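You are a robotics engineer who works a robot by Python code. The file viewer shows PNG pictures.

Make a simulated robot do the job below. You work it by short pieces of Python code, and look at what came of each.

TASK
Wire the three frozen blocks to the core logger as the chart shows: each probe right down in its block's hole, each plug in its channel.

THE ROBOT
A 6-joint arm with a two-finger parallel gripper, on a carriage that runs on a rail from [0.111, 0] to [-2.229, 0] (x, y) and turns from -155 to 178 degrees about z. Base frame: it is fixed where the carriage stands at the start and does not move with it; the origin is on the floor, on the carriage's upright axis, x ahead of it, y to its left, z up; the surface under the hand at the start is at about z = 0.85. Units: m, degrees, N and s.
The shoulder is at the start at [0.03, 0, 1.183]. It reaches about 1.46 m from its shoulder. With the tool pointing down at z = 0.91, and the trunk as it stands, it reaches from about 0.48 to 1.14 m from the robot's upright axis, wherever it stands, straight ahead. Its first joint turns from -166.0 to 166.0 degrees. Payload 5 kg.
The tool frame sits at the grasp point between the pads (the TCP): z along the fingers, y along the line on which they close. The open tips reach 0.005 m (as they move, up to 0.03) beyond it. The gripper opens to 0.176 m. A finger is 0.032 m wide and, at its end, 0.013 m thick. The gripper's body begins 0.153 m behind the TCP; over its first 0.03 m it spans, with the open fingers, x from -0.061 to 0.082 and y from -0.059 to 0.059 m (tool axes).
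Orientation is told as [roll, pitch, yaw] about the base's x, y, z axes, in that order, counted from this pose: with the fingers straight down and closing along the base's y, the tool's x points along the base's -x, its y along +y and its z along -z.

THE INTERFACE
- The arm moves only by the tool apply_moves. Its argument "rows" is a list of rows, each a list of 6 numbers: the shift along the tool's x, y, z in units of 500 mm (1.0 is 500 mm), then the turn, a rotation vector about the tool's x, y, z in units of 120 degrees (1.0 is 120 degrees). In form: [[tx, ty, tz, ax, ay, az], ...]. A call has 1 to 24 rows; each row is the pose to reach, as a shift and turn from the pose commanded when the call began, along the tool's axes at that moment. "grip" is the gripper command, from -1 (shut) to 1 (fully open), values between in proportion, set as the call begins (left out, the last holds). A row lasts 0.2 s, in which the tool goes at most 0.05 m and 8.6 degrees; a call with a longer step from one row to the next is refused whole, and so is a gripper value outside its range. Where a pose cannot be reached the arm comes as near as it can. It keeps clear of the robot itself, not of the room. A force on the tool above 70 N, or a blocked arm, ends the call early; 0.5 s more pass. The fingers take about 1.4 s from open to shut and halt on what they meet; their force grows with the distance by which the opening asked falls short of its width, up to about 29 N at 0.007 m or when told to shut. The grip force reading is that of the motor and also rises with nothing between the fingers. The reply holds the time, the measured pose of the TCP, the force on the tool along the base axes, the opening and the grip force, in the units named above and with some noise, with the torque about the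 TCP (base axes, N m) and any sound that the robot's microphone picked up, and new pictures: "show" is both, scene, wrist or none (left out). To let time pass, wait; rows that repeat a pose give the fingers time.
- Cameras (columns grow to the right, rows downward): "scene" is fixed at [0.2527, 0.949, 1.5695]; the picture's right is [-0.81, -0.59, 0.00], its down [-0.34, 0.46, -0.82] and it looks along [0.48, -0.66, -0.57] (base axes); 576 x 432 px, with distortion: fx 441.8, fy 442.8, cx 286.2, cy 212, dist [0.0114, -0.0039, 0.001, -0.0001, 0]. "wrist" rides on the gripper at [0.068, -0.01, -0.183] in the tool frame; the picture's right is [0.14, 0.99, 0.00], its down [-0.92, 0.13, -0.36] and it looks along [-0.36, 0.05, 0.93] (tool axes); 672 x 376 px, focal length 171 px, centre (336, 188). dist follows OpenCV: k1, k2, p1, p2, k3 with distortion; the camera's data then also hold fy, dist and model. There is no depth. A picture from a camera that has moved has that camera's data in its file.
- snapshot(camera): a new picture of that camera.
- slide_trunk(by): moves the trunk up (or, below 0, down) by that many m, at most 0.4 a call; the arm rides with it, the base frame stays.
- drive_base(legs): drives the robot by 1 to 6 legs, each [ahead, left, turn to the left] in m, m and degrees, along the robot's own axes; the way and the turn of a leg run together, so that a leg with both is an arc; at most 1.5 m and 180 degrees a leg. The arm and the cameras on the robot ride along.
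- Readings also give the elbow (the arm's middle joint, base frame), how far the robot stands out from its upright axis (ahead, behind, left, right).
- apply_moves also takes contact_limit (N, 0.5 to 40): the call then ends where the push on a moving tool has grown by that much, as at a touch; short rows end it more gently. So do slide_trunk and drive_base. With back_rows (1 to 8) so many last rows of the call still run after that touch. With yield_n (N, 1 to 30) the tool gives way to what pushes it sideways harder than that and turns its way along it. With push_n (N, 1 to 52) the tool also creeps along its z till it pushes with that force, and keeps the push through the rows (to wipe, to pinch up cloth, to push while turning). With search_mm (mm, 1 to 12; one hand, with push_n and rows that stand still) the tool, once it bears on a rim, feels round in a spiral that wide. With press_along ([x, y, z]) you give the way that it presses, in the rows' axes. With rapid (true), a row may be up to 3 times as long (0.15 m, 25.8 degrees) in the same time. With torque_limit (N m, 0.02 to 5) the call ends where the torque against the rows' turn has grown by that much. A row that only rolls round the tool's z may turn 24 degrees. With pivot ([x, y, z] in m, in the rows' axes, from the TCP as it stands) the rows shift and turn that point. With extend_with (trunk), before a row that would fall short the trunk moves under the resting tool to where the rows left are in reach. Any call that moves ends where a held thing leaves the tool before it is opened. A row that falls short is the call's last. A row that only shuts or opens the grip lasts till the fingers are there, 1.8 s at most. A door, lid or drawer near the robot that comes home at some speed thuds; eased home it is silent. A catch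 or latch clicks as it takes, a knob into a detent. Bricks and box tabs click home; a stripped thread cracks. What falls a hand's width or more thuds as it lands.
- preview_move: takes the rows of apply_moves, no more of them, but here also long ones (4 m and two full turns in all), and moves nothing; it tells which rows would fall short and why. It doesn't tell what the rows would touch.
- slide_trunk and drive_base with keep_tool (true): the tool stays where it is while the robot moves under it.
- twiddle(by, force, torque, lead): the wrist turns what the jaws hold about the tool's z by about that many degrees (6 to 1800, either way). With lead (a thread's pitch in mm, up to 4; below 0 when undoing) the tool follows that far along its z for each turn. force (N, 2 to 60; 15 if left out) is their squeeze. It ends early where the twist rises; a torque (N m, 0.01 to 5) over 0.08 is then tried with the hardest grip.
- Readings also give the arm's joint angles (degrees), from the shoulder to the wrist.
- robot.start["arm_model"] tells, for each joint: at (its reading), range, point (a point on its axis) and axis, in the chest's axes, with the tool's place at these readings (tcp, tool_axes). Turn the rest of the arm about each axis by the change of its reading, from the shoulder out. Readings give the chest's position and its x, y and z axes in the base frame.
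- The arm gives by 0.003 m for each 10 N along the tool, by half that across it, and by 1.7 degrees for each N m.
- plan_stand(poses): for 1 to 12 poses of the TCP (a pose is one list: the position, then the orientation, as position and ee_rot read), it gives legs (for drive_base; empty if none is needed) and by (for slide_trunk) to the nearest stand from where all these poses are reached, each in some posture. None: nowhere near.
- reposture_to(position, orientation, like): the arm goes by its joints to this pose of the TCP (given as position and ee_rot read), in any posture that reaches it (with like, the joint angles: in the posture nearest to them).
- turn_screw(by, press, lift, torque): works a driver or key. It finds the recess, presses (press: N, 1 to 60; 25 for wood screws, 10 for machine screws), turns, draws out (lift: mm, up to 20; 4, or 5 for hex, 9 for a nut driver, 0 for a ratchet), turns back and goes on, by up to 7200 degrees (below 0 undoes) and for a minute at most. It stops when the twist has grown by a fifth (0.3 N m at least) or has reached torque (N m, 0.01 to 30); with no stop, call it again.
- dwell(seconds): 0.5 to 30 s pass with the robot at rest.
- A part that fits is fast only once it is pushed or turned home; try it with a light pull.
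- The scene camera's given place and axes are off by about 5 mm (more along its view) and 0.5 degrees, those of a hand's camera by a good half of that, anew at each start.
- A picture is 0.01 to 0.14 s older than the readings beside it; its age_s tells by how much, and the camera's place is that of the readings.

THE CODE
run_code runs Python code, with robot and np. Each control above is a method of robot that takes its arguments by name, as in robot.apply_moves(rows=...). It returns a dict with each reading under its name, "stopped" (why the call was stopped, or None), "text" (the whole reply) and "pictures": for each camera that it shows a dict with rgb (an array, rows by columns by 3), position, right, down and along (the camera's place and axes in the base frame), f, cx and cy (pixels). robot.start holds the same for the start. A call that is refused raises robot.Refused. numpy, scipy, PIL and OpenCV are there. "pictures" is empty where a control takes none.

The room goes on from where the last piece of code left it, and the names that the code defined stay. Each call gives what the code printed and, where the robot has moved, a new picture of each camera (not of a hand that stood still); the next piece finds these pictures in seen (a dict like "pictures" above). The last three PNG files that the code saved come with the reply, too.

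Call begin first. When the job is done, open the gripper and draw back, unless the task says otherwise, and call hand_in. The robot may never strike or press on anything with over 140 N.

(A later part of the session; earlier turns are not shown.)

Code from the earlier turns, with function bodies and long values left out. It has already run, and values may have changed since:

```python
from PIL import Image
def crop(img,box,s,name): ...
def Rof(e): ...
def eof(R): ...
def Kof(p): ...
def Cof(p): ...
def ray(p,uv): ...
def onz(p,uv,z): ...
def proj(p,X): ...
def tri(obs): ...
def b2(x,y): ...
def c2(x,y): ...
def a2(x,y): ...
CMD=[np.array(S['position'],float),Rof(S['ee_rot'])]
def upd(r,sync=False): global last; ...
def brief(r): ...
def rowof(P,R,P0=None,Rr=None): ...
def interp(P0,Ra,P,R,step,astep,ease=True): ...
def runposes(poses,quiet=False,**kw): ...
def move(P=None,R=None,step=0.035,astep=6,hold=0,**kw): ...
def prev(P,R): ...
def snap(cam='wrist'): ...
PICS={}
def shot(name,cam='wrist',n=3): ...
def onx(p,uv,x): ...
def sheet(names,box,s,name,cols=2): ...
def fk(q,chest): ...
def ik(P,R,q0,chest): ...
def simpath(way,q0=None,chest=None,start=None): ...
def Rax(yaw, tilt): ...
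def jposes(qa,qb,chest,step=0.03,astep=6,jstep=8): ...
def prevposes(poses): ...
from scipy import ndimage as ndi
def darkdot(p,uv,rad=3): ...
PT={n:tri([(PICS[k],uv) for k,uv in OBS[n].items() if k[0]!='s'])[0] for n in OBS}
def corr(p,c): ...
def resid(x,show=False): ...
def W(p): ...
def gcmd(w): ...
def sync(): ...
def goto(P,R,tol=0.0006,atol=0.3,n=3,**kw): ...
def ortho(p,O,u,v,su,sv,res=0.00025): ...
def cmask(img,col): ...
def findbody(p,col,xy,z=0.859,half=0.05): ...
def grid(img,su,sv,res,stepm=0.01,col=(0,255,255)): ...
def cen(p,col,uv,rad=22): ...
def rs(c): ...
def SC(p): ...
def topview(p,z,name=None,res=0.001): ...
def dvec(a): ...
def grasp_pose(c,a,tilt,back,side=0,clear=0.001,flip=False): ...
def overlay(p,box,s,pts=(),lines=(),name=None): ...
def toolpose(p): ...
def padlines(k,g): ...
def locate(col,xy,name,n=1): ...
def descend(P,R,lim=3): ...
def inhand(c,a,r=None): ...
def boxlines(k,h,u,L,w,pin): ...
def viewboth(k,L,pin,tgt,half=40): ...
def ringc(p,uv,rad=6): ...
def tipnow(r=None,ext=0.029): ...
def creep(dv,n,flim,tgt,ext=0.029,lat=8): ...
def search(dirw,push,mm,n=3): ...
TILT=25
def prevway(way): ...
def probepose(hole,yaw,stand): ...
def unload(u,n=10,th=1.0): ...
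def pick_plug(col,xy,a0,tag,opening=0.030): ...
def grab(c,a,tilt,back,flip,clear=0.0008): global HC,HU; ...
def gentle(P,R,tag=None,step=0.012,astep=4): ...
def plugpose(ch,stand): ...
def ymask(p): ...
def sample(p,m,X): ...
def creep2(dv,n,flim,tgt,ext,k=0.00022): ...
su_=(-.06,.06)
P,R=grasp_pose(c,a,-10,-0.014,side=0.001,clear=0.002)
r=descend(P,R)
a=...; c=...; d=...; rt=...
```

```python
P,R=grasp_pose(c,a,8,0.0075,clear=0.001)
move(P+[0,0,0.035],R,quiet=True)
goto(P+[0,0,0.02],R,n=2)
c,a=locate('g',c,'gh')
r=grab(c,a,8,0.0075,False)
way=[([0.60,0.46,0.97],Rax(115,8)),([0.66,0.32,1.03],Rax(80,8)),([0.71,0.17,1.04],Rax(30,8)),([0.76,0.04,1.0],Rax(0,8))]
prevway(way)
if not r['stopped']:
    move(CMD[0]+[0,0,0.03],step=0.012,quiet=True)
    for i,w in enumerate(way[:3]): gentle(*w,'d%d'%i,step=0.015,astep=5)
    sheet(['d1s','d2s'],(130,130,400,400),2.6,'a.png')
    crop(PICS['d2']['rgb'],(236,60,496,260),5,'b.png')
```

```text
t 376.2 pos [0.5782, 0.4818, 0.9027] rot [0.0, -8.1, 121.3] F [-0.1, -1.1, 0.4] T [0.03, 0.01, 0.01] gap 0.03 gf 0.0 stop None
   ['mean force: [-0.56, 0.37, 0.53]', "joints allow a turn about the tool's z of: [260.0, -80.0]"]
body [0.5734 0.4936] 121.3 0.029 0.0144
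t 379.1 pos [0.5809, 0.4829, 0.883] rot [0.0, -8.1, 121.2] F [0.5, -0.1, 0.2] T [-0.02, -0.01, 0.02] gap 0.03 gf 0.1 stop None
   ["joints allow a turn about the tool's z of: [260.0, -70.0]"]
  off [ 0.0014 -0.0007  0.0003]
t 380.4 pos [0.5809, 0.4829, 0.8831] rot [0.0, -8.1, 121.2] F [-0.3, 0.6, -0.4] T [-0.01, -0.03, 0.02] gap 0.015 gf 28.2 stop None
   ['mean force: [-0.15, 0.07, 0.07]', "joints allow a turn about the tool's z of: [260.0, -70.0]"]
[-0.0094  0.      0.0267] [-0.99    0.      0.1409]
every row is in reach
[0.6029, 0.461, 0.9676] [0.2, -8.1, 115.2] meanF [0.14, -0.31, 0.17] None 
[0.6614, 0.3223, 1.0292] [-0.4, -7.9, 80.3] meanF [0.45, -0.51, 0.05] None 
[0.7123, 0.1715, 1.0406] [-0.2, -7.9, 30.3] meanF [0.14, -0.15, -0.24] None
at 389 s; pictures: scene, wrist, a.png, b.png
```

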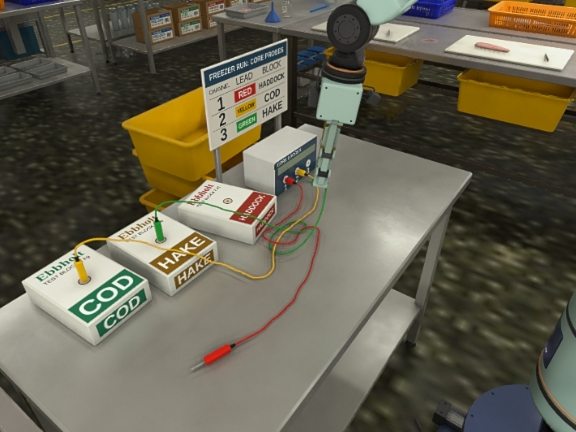

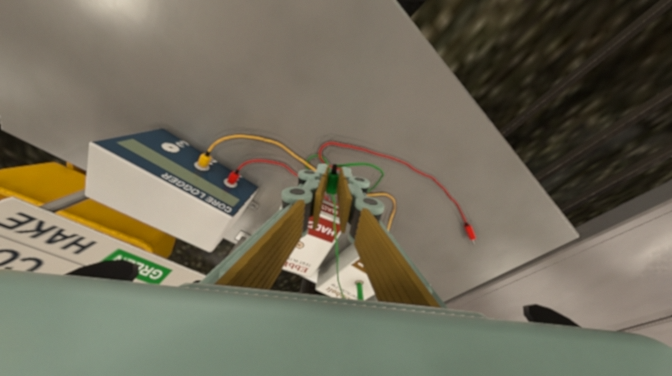

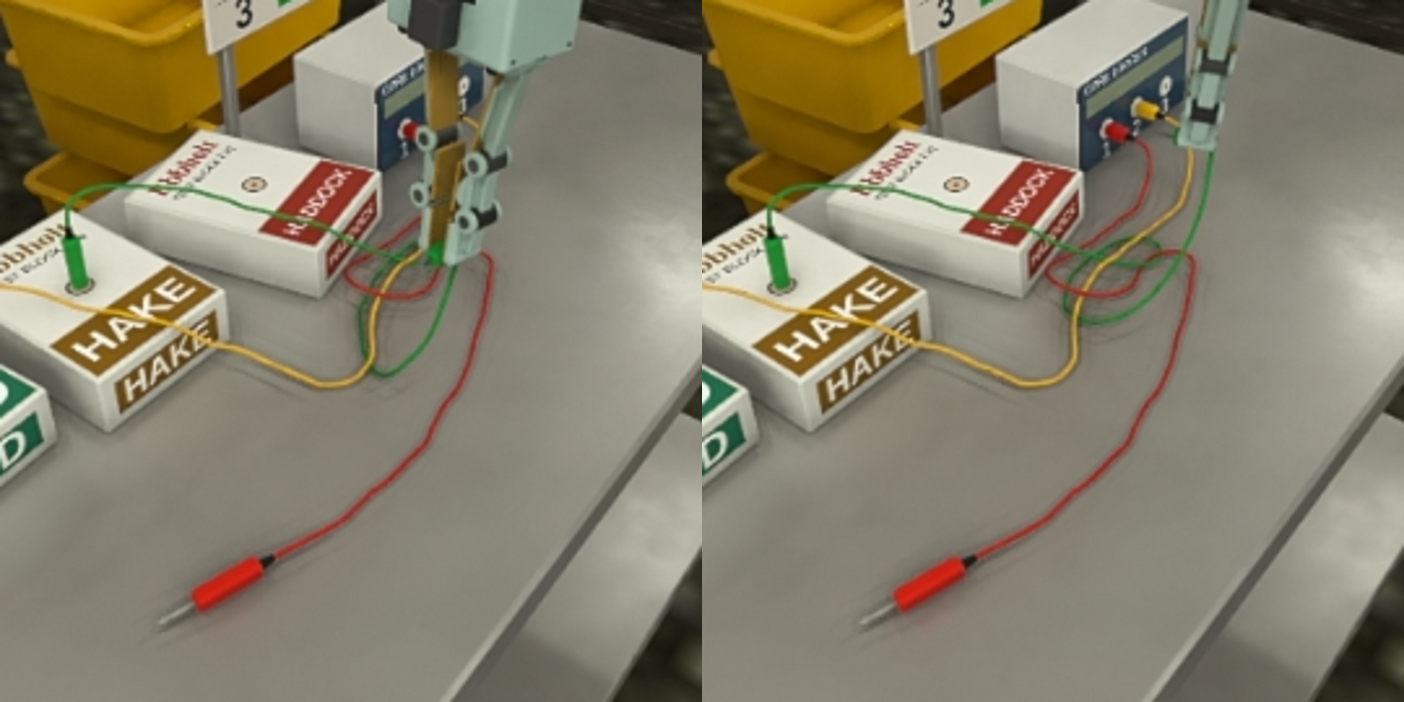

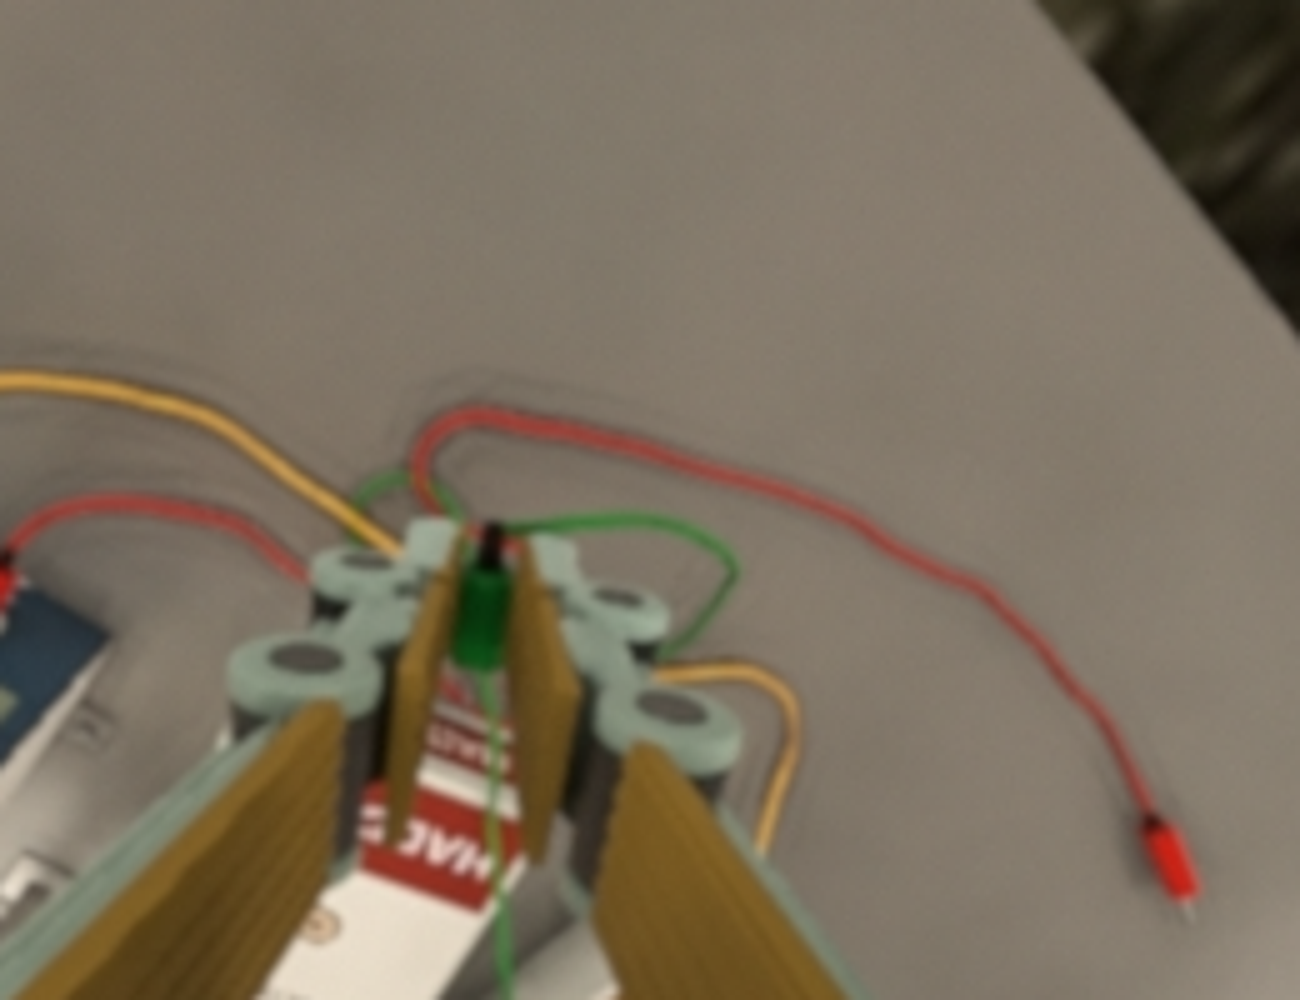

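```python
def guarded(P,R,tag=None,lim=3):
    r=move(P,R,step=0.005,astep=2,hold=3,quiet=True,contact_limit=lim);print(r['position'],r['ee_rot'],'meanF',r.get('mean force'),r['contact_force'],r['stopped'])
    if tag: shot(tag+'s','scene',3);shot(tag,n=2)
    return r
r=guarded([0.73,0.06,0.98],Rax(0,8),'d1')
if not r['stopped']: r=guarded([0.77,-0.04,0.945],Rax(-10,8),'d2')
sheet(['d1s','d2s'],(200,140,380,320),3.8,'a.png')
sheet(['d1','d2'],(300,30,672,230),3,'b.png',1)
```

```text
[0.7325, 0.0604, 0.9798] [-0.1, -8.2, 0.4] meanF [-0.05, -0.07, -0.25] [0.7, 0.2, -0.3] None
[0.7727, -0.0387, 0.9448] [-0.3, -8.2, -9.6] meanF [0.19, -0.06, -0.05] [0.2, -0.5, -0.1] None
at 401 s; pictures: scene, wrist, a.png, b.png
```

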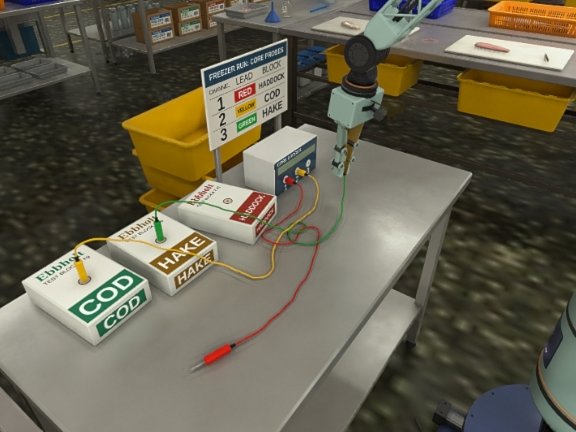

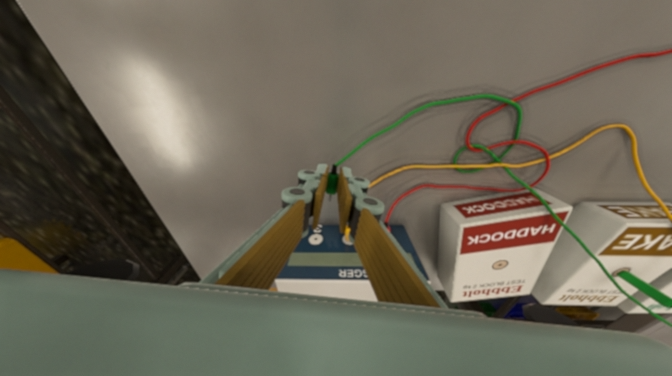

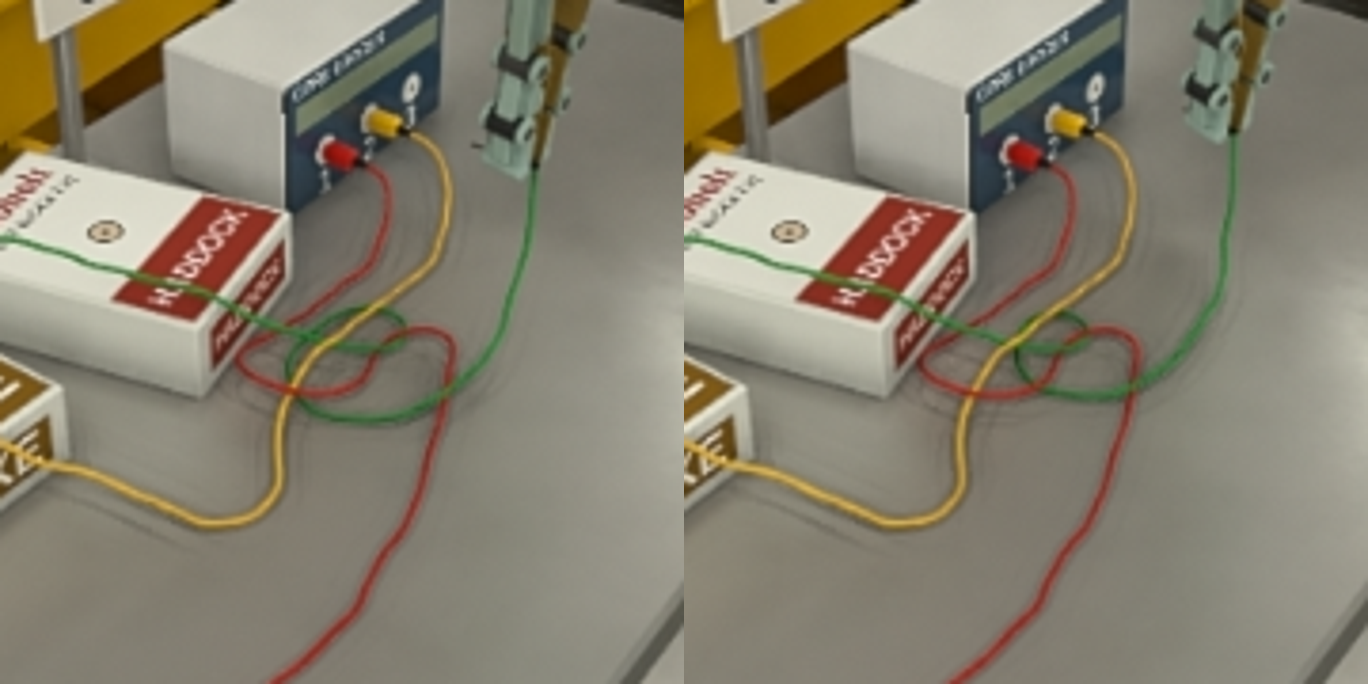

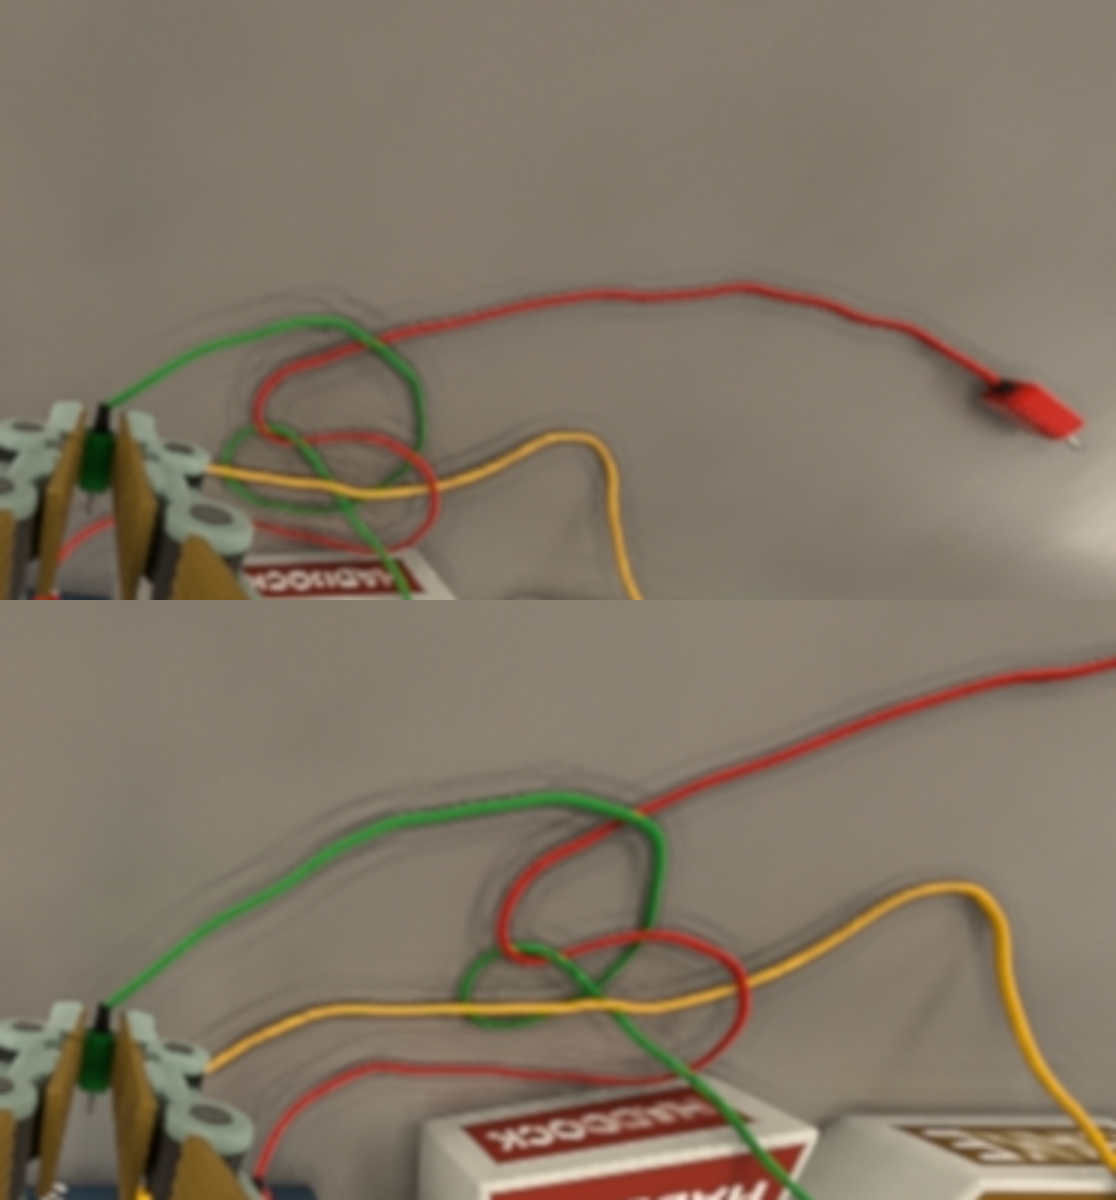

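```python
P,R=plugpose('ch3',0.008)
r=guarded(P+[-0.035,-0.005,0.006],R)
if not r['stopped']: r=guarded(P+[-0.006,0,0],R)
if not r['stopped']:
    goto(P,R,n=2)
viewboth('p1',0.028,0.015,PT['ch3'])
```

```text
[0.8276, -0.0784, 0.9236] [-0.1, -8.2, 0.2] meanF [0.13, -0.05, -0.23] [0.1, -0.5, 0.3] None
[0.8566, -0.0741, 0.9177] [-0.1, -8.2, 0.2] meanF [0.0, -0.14, 0.25] [-0.4, 0.2, -0.2] None
t 409.5 pos [0.8603, -0.0754, 0.9176] rot [0.2, -7.7, -0.3] F [0.0, 0.2, 0.3] T [0.01, -0.01, 0.01] gap 0.0144 gf 28.8 stop None
   ['mean force: [-0.29, 0.41, -0.44]', "joints allow a turn about the tool's z of: [180.0, -160.0]"]
at 410 s; pictures: scene, wrist, a.png
```

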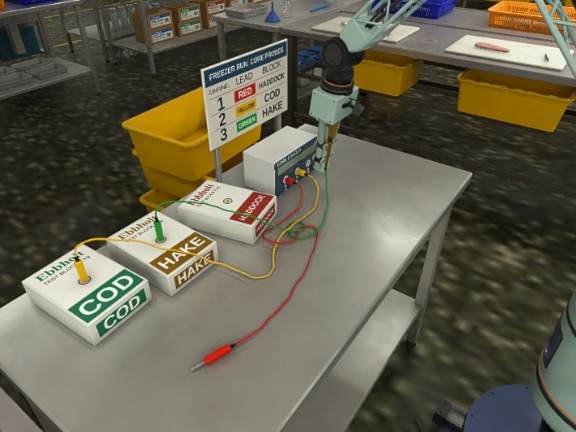

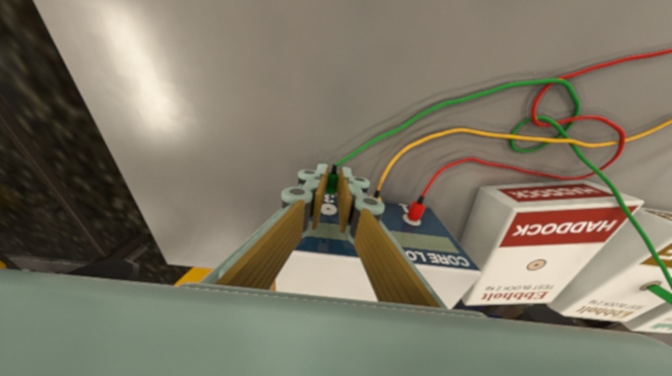

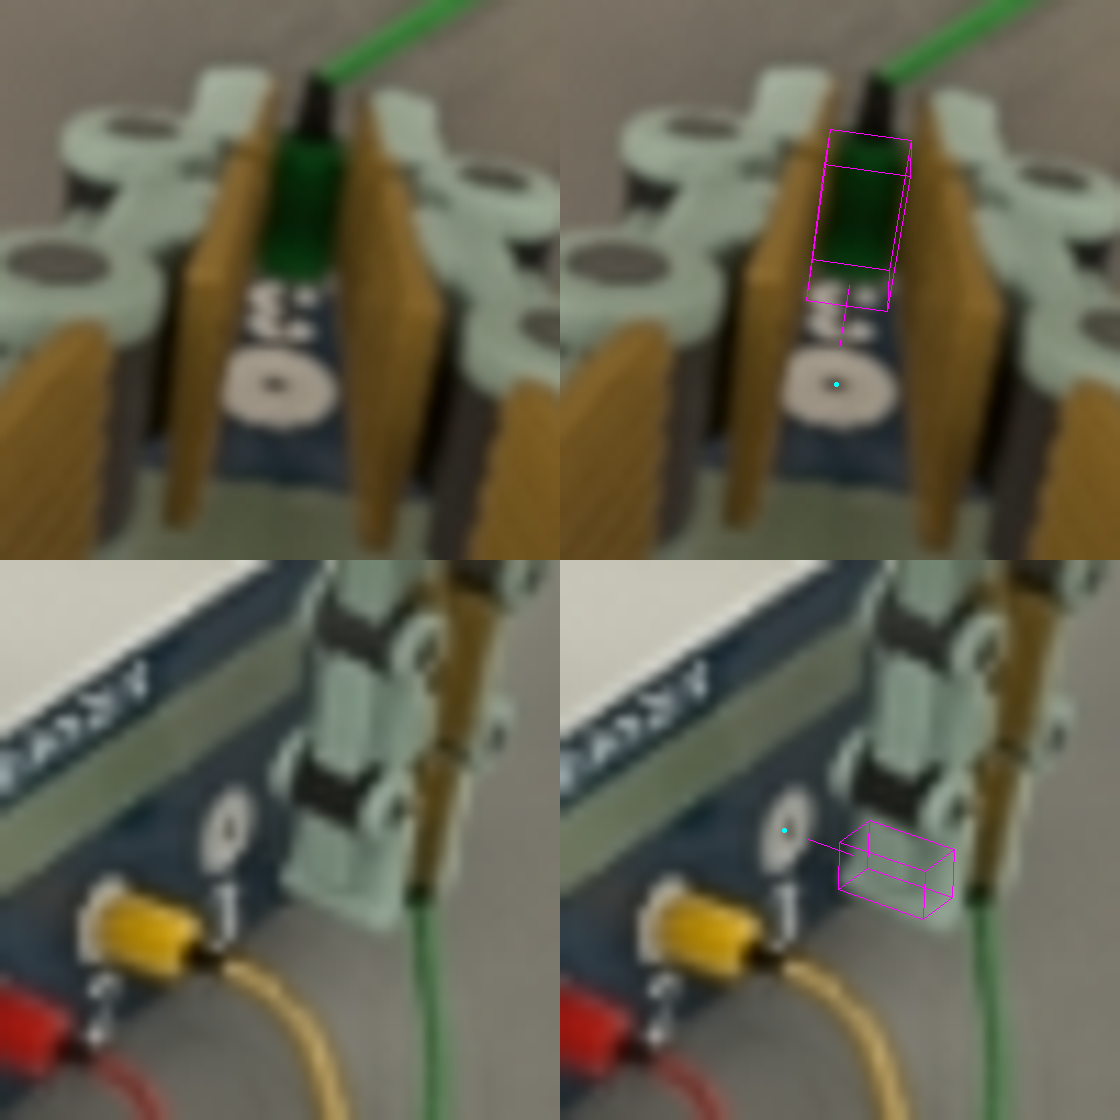

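```python
move(CMD[0]+[0.003,0.0004,0],quiet=True)
r=creep2([0.002,0,0],9,4,PT['ch3'],0.029)
viewboth('p2',0.028,0.015,PT['ch3'])
```

```text
tip-tgt mm [-3.3  1.3 -1.6] F [ 0.03  0.   -0.15] T [-0.04, 0.02, 0.02]  
tip-tgt mm [-1.1  0.9  0.6] F [-0.21  0.37 -0.17] T [0.0, -0.02, 0.01]  
tip-tgt mm [ 0.9  1.8 -0. ] F [-0.35  0.09 -0.38] T [0.0, 0.0, 0.04]  
tip-tgt mm [3.3 1.6 1.2] F [ 0.14  0.   -0.05] T [0.0, 0.0, -0.01]  
tip-tgt mm [5.2 1.5 1.9] F [ 0.12  0.64 -0.34] T [0.01, -0.01, 0.03]  
tip-tgt mm [6.  0.  1.1] F [ 0.28 -0.18 -0.38] T [0.02, -0.01, 0.01]  
tip-tgt mm [7.6 0.6 0.4] F [-1.37 -1.64 -0.19] T [-0.07, 0.09, -0.09]  
tip-tgt mm [11.   0.1 -0. ] F [-3.01  0.2  -0.59] T [-0.02, 0.09, 0.02]  
tip-tgt mm [12.   0.1 -0.3] F [-3.79 -0.22 -0.47] T [0.04, 0.09, 0.02]
at 417 s; pictures: scene, wrist, a.png
```

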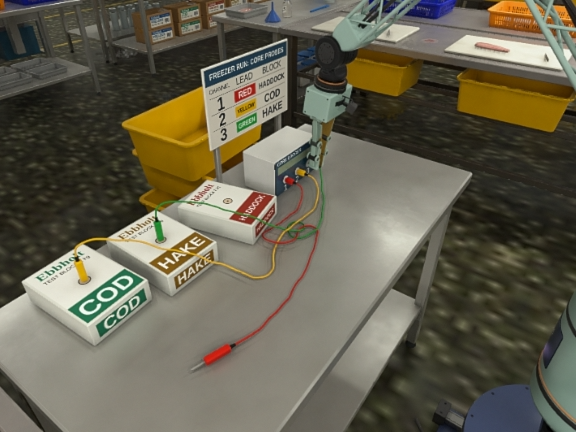

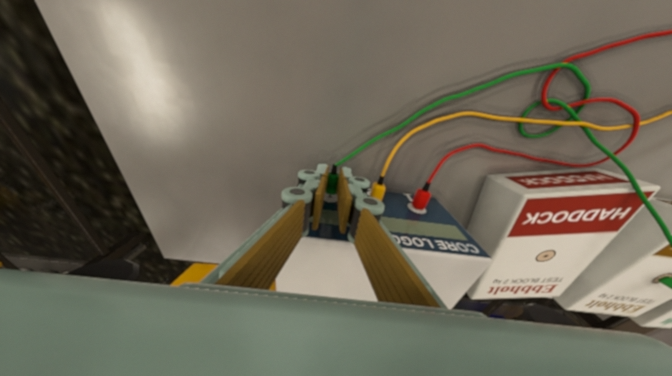

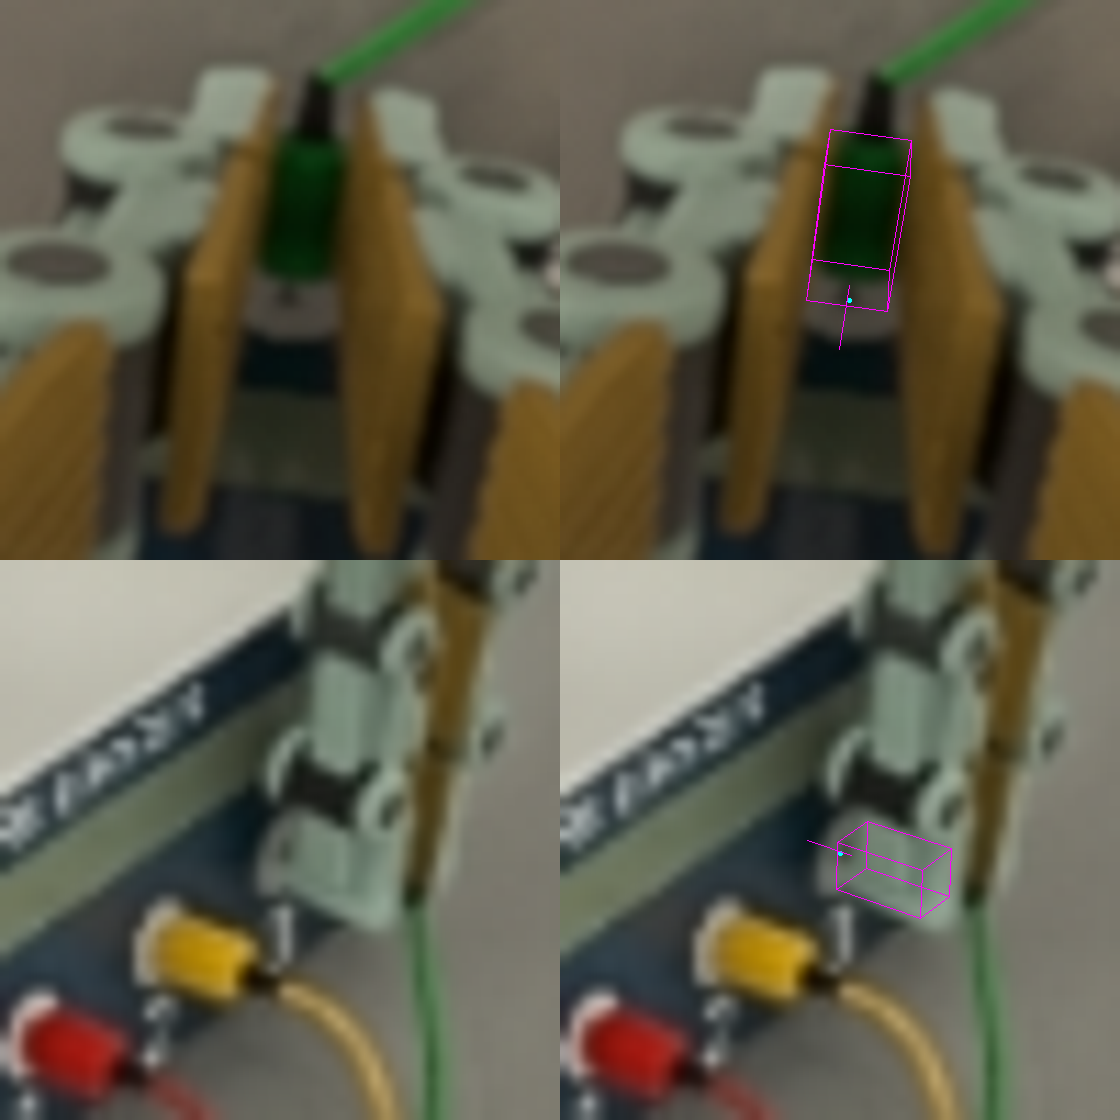

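```python
r=creep2([0.0015,0,0],11,13.5,PT['ch3'],0.029)
viewboth('p3',0.028,0.015,PT['ch3'])
print('pull');r=creep([-0.001,0,0],10,1.0,PT['ch3'])
```

```text
tip-tgt mm [12.4  0.2 -0.3] F [-4.44  0.83 -0.58] T [0.02, 0.12, 0.05]  
tip-tgt mm [12.5  0.5 -0.3] F [-7.02  1.21 -0.37] T [0.0, 0.22, 0.06]  
tip-tgt mm [14.3  0.7  1.5] F [-9.35  0.17 -0.22] T [-0.04, 0.23, -0.02]  
tip-tgt mm [15.6  1.2  0.2] F [-11.53   0.92   0.33] T [0.04, 0.28, 0.03]  
tip-tgt mm [17.  -0.3 -0.6] F [-8.48  0.67 -0.81] T [0.03, 0.21, 0.01]  ['heard: snap']
tip-tgt mm [19.7  0.6  1.1] F [-11.71  -0.01  -0.26] T [-0.01, 0.25, 0.01]  
tip-tgt mm [19.6  0.6  0.9] F [-15.93  -0.23   0.33] T [-0.05, 0.3, 0.01]  
pull
tip-tgt mm [19.6  0.7  0.9] F [-12.92  -1.2   -0.81] T [-0.02, 0.27, 0.03] 0.0144  
tip-tgt mm [19.6  0.6  1. ] F [-10.6   -0.07   1.11] T [0.02, 0.18, 0.06] 0.0144  
tip-tgt mm [19.8  0.8  1.1] F [-8.53 -0.67  1.44] T [-0.01, 0.15, 0.03] 0.0144  
tip-tgt mm [19.7  0.7  1.1] F [-6.06  0.46  1.73] T [0.02, 0.07, -0.04] 0.0144  
tip-tgt mm [19.6  0.7  1. ] F [-1.39  0.39  1.48] T [0.0, -0.01, 0.0] 0.0144  
tip-tgt mm [19.6  0.8  1.1] F [ 4.31 -0.63 -0.12] T [-0.01, -0.08, 0.01] 0.0144
at 426 s; pictures: scene, wrist, a.png
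```

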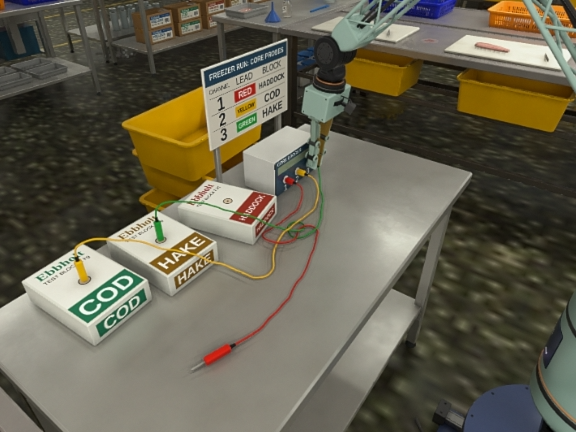

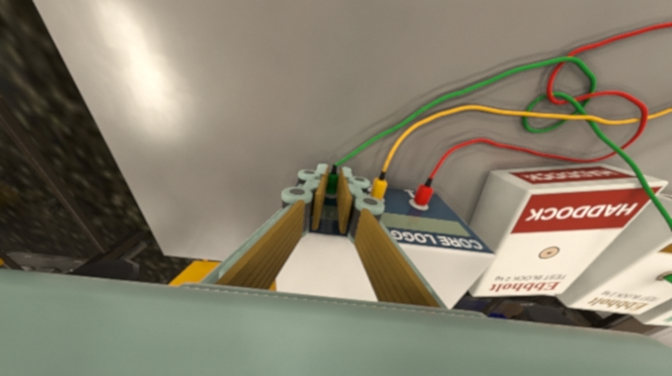

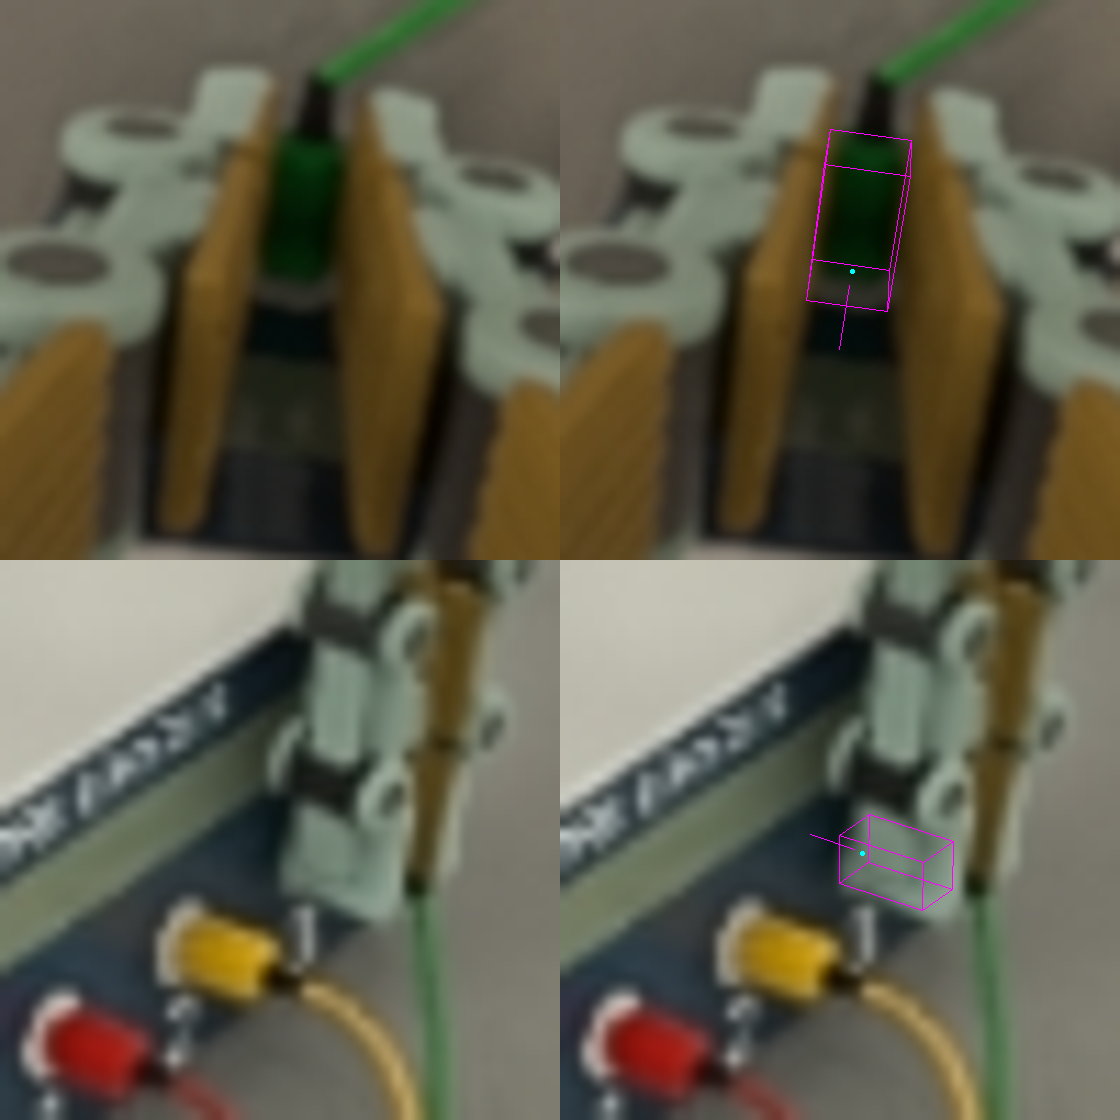

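```python
move(CMD[0]+[0.0013,0,0],hold=2)
move(hold=3,grip=gcmd(0.032))
move(CMD[0]+[-0.006,0,0.03],step=0.008,hold=1)
sync()
move([0.84,-0.03,1.03],Rax(0,0),grip=gcmd(0.15),quiet=True)
move([0.865,-0.015,0.99],Rax(0,-12),hold=3,grip=1);shot('z1',n=8)
ims=[]
su_=(-0.1,0.1);sv_=(-0.06,0.02)
im=grid(ortho(W('z1'),[0.9095,-0.0153,0.892],[0,1,0],[1,0,0],su_,sv_,0.00016)[0],su_,sv_,0.00016)
Image.fromarray(im).save('a.png');print(W('z1')['position'])
```

```text
t 426.3 pos [0.887, -0.0744, 0.9183] rot [0.2, -7.8, -0.4] F [-2.3, -2.2, 0.9] T [-0.04, -0.01, -0.02] gap 0.0144 gf 28.6 stop None
   ['mean force: [-2.33, -1.5, 0.77]', "joints allow a turn about the tool's z of: [170.0, -160.0]"]
t 427.7 pos [0.8873, -0.0743, 0.9175] rot [0.1, -7.8, 0.2] F [0.5, 0.1, -0.2] T [0.02, -0.03, -0.02] gap 0.0322 gf 0.1 stop None
   ['mean force: [-0.56, -0.4, -0.05]', "joints allow a turn about the tool's z of: [170.0, -160.0]"]
t 429.1 pos [0.8812, -0.0733, 0.9453] rot [0.2, -7.9, 0.0] F [-0.9, 0.1, 1.3] T [-0.02, -0.04, -0.01] gap 0.0322 gf 0.0 stop None
   ["joints allow a turn about the tool's z of: [170.0, -160.0]"]
t 432.4 pos [0.8669, -0.0183, 0.9918] rot [-0.1, 11.8, -0.4] F [-0.5, 0.3, 0.4] T [0.04, 0.0, -0.01] gap 0.1755 gf 0.1 stop None
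   ['mean force: [0.2, 0.22, -0.16]', "joints allow a turn about the tool's z of: [170.0, -170.0]"]
[ 0.8383 -0.0237  1.1817]
at 432 s; pictures: scene, wrist, a.png
```

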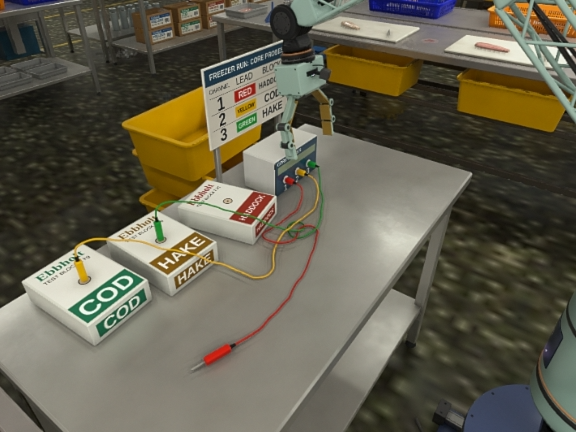

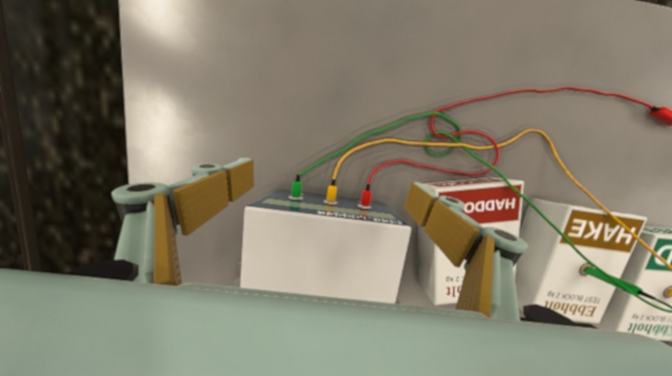

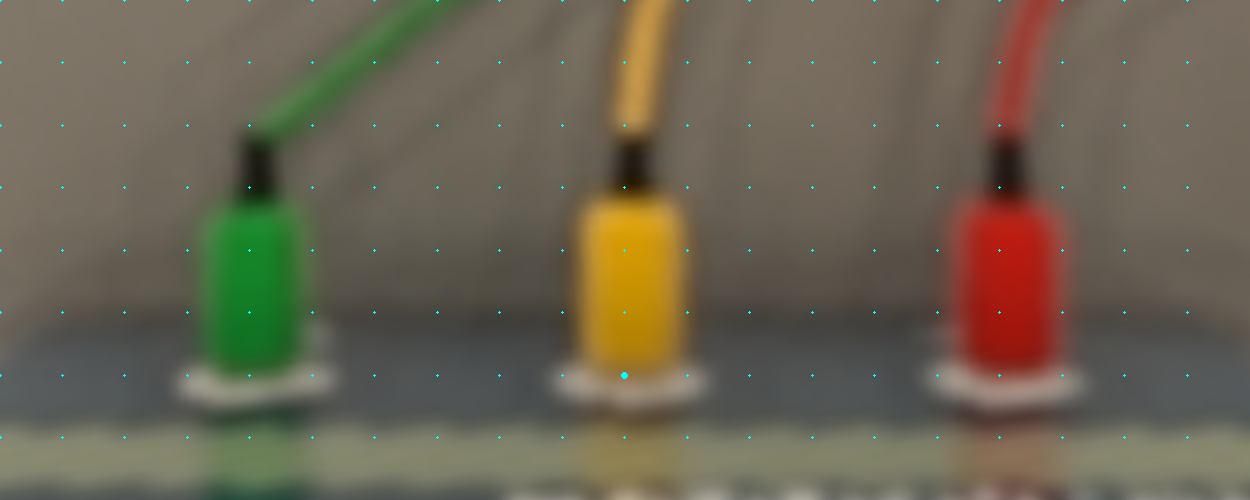

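```python
c=np.array([0.6712,0.5962]);a=72.7
Pg,Rg=grasp_pose(c,a,TILT,-0.002,flip=True)
for yaw in (-28,-35):
    Ri=Rax(yaw,65);Pi=PT['had']+[0,0,0.09]-Ri[:,2]*0.029
    way=[([0.76,0.10,1.08],Rax(-20,0)),([0.68,0.45,1.04],Rax(-85,-10)),(Pg+[0,0,0.04],Rg),(Pg,Rg),(Pg+[0,0,0.10],Rg),([0.71,0.42,1.04],Rax(-70,8)),([0.83,0.30,1.06],Rax(-48,45)),(Pi+[0,0,0.02],Ri),(Pi-[0,0,0.06],Ri)]
    simpath(way);prevway(way)
```

```text
[0.76 0.1  1.08] [  0.   0. -20.] q [-8. 25. 97. -0. 58. 28.] min|q5| 58.0 max|q4|,|q6| [ 1. 28.] maxstep 5.0 err 0.0
[0.68 0.45 1.04] [  0.  10. -85.] q [-31.  29.  96.  12.  51. 109.] min|q5| 51.0 max|q4|,|q6| [ 12. 109.] maxstep 8.0 err 0.0
[0.668 0.586 0.925] [   0.   25. -107.] q [-37.  35. 105.  38.  24. 111.] min|q5| 24.0 max|q4|,|q6| [ 38. 114.] maxstep 7.0 err 0.0
[0.668 0.586 0.885] [   0.   25. -107.] q [-37.  38. 106.  44.  21. 105.] min|q5| 21.0 max|q4|,|q6| [ 44. 111.] maxstep 3.0 err 0.0
[0.668 0.586 0.985] [   0.   25. -107.] q [-37.  32. 103.  31.  28. 119.] min|q5| 21.0 max|q4|,|q6| [ 44. 119.] maxstep 5.0 err 0.0
[0.71 0.42 1.04] [  0.  -8. -70.] q [-35.  32.  89.  -9.  61. 109.] min|q5| 28.0 max|q4|,|q6| [ 31. 121.] maxstep 7.0 err 0.0
[0.83 0.3  1.06] [  0. -45. -48.] q [-36.  35.  95. -55.  60. 118.] min|q5| 60.0 max|q4|,|q6| [ 55. 118.] maxstep 6.0 err 0.0
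[0.929 0.261 1.032] [  0. -65. -28.] q [-32.  39. 106. -99.  53. 141.] min|q5| 53.0 max|q4|,|q6| [ 99. 141.] maxstep 10.0 err 0.0
[0.929 0.261 0.952] [  0. -65. -28.] q [ -32.   45.  107. -104.   54.  150.] min|q5| 53.0 max|q4|,|q6| [104. 150.] maxstep 3.0 err 0.0
every row is in reach
[0.76 0.1  1.08] [  0.   0. -20.] q [-8. 25. 97. -0. 58. 28.] min|q5| 58.0 max|q4|,|q6| [ 1. 28.] maxstep 5.0 err 0.0
[0.68 0.45 1.04] [  0.  10. -85.] q [-31.  29.  96.  12.  51. 109.] min|q5| 51.0 max|q4|,|q6| [ 12. 109.] maxstep 8.0 err 0.0
[0.668 0.586 0.925] [   0.   25. -107.] q [-37.  35. 105.  38.  24. 111.] min|q5| 24.0 max|q4|,|q6| [ 38. 114.] maxstep 7.0 err 0.0
[0.668 0.586 0.885] [   0.   25. -107.] q [-37.  38. 106.  44.  21. 105.] min|q5| 21.0 max|q4|,|q6| [ 44. 111.] maxstep 3.0 err 0.0
[0.668 0.586 0.985] [   0.   25. -107.] q [-37.  32. 103.  31.  28. 119.] min|q5| 21.0 max|q4|,|q6| [ 44. 119.] maxstep 5.0 err 0.0
[0.71 0.42 1.04] [  0.  -8. -70.] q [-35.  32.  89.  -9.  61. 109.] min|q5| 28.0 max|q4|,|q6| [ 31. 121.] maxstep 7.0 err 0.0
[0.83 0.3  1.06] [  0. -45. -48.] q [-36.  35.  95. -55.  60. 118.] min|q5| 60.0 max|q4|,|q6| [ 55. 118.] maxstep 6.0 err 0.0
[0.931 0.264 1.032] [ -0. -65. -35.] q [-34.  41. 101. -90.  58. 137.] min|q5| 57.0 max|q4|,|q6| [ 90. 137.] maxstep 9.0 err 0.0
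[0.931 0.264 0.952] [ -0. -65. -35.] q [-34.  46. 102. -94.  58. 145.] min|q5| 58.0 max|q4|,|q6| [ 94. 145.] maxstep 3.0 err 0.0
every row is in reach
at 432 s; pictures: scene, wrist
```

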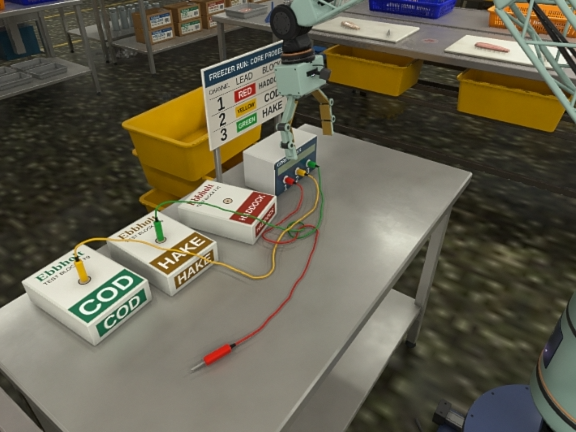

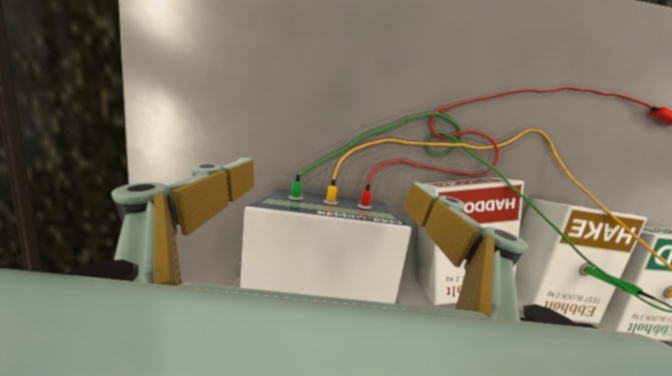

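```python
shot('z1s','scene',5)
def gmask(p):
    i=p['rgb'].astype(float);return (i[...,1]-np.maximum(i[...,0],i[...,2]))>12
G=np.stack(np.meshgrid(np.arange(.78,1.0,.003),np.arange(.2,.49,.003),np.arange(.853,1.04,.003),indexing='ij'),-1).reshape(-1,3)
for p in (SC('z1s'),W('z1')):
    G=G[sample(p,ndi.binary_dilation(gmask(p)),G)]
Pf=Pi-[0,0,0.06]
for y in np.arange(.2,.49,.02):
    g=G[(G[:,1]>=y)&(G[:,1]<y+.02)]
    if len(g):print(len(g),np.median(g,0),'in tool',Ri.T@(np.median(g,0)-Pf))
move(*way[0],grip=gcmd(0.032),quiet=True);move(*way[1],quiet=True);move(*way[2],hold=2,quiet=True)
c,a=locate('r',c,'ra')
Pg,Rg=grasp_pose(c,a,TILT,-0.002,flip=True)
goto(Pg+[0,0,0.02],Rg,n=2)
c,a=locate('r',c,'rb')
r=grab(c,a,TILT,-0.002,True,clear=0.0008)
viewboth('rd',0.055,0.03,[*c,0.858],50)
```

```text
35 [0.786 0.215 0.871] in tool [ 0.112  -0.1229 -0.0477]
107 [0.798 0.23  0.88 ] in tool [ 0.1034 -0.1037 -0.0504]
77 [0.813 0.248 0.895] in tool [ 0.0889 -0.0804 -0.055 ]
48 [0.831 0.263 0.907] in tool [ 0.0755 -0.0577 -0.0545]
152 [0.945 0.296 0.919] in tool [0.0331 0.0347 0.008 ]
183 [0.942 0.305 0.922] in tool [ 0.0336  0.0403 -0.0002]
81 [0.9   0.329 0.952] in tool [ 0.0268  0.0359 -0.0566]
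90 [0.93  0.353 0.97 ] in tool [ 0.0059  0.0728 -0.0544]
157 [0.942 0.371 0.976] in tool [ 0.0007  0.0944 -0.0574]
332 [0.918 0.389 0.997] in tool [-0.0057  0.0954 -0.0934]
84 [0.96  0.407 0.991] in tool [-0.0104  0.1342 -0.069 ]
38 [0.969 0.431 0.997] in tool [-0.0132  0.159  -0.0774]
368 [0.972 0.455 0.946] in tool [ 0.0378  0.1804 -0.0661]
708 [0.969 0.467 0.937] in tool [ 0.0499  0.1885 -0.0707]
86 [0.93  0.485 0.958] in tool [ 0.0488  0.1809 -0.1179]
body [0.6694 0.5963] 72.8 0.0549 0.0143
t 441.4 pos [0.6638, 0.5844, 0.9045] rot [-0.5, 25.0, -107.1] F [0.7, -0.3, 0.4] T [0.01, -0.02, 0.01] gap 0.0321 gf 0.0 stop None
   ['mean force: [-0.33, -0.07, 0.04]', "joints allow a turn about the tool's z of: [60.0, -280.0]"]
body [0.6696 0.5959] 73.0 0.0553 0.0146
t 444.2 pos [0.6666, 0.5872, 0.885] rot [-0.4, 24.9, -107.2] F [-0.5, -0.2, 0.3] T [-0.02, 0.04, -0.01] gap 0.0321 gf 0.0 stop None
   ["joints allow a turn about the tool's z of: [70.0, -270.0]"]
  off [0.0001 0.0015 0.0002]
t 445.8 pos [0.6667, 0.5873, 0.8847] rot [-0.4, 24.9, -107.2] F [-0.1, 0.0, -0.5] T [0.0, 0.0, -0.01] gap 0.0152 gf 28.3 stop None
   ['mean force: [0.01, -0.1, 0.26]', "joints allow a turn about the tool's z of: [70.0, -270.0]"]
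[-0.003  0.     0.028] [0.907 0.    0.421]
at 446 s; pictures: scene, wrist, a.png
```

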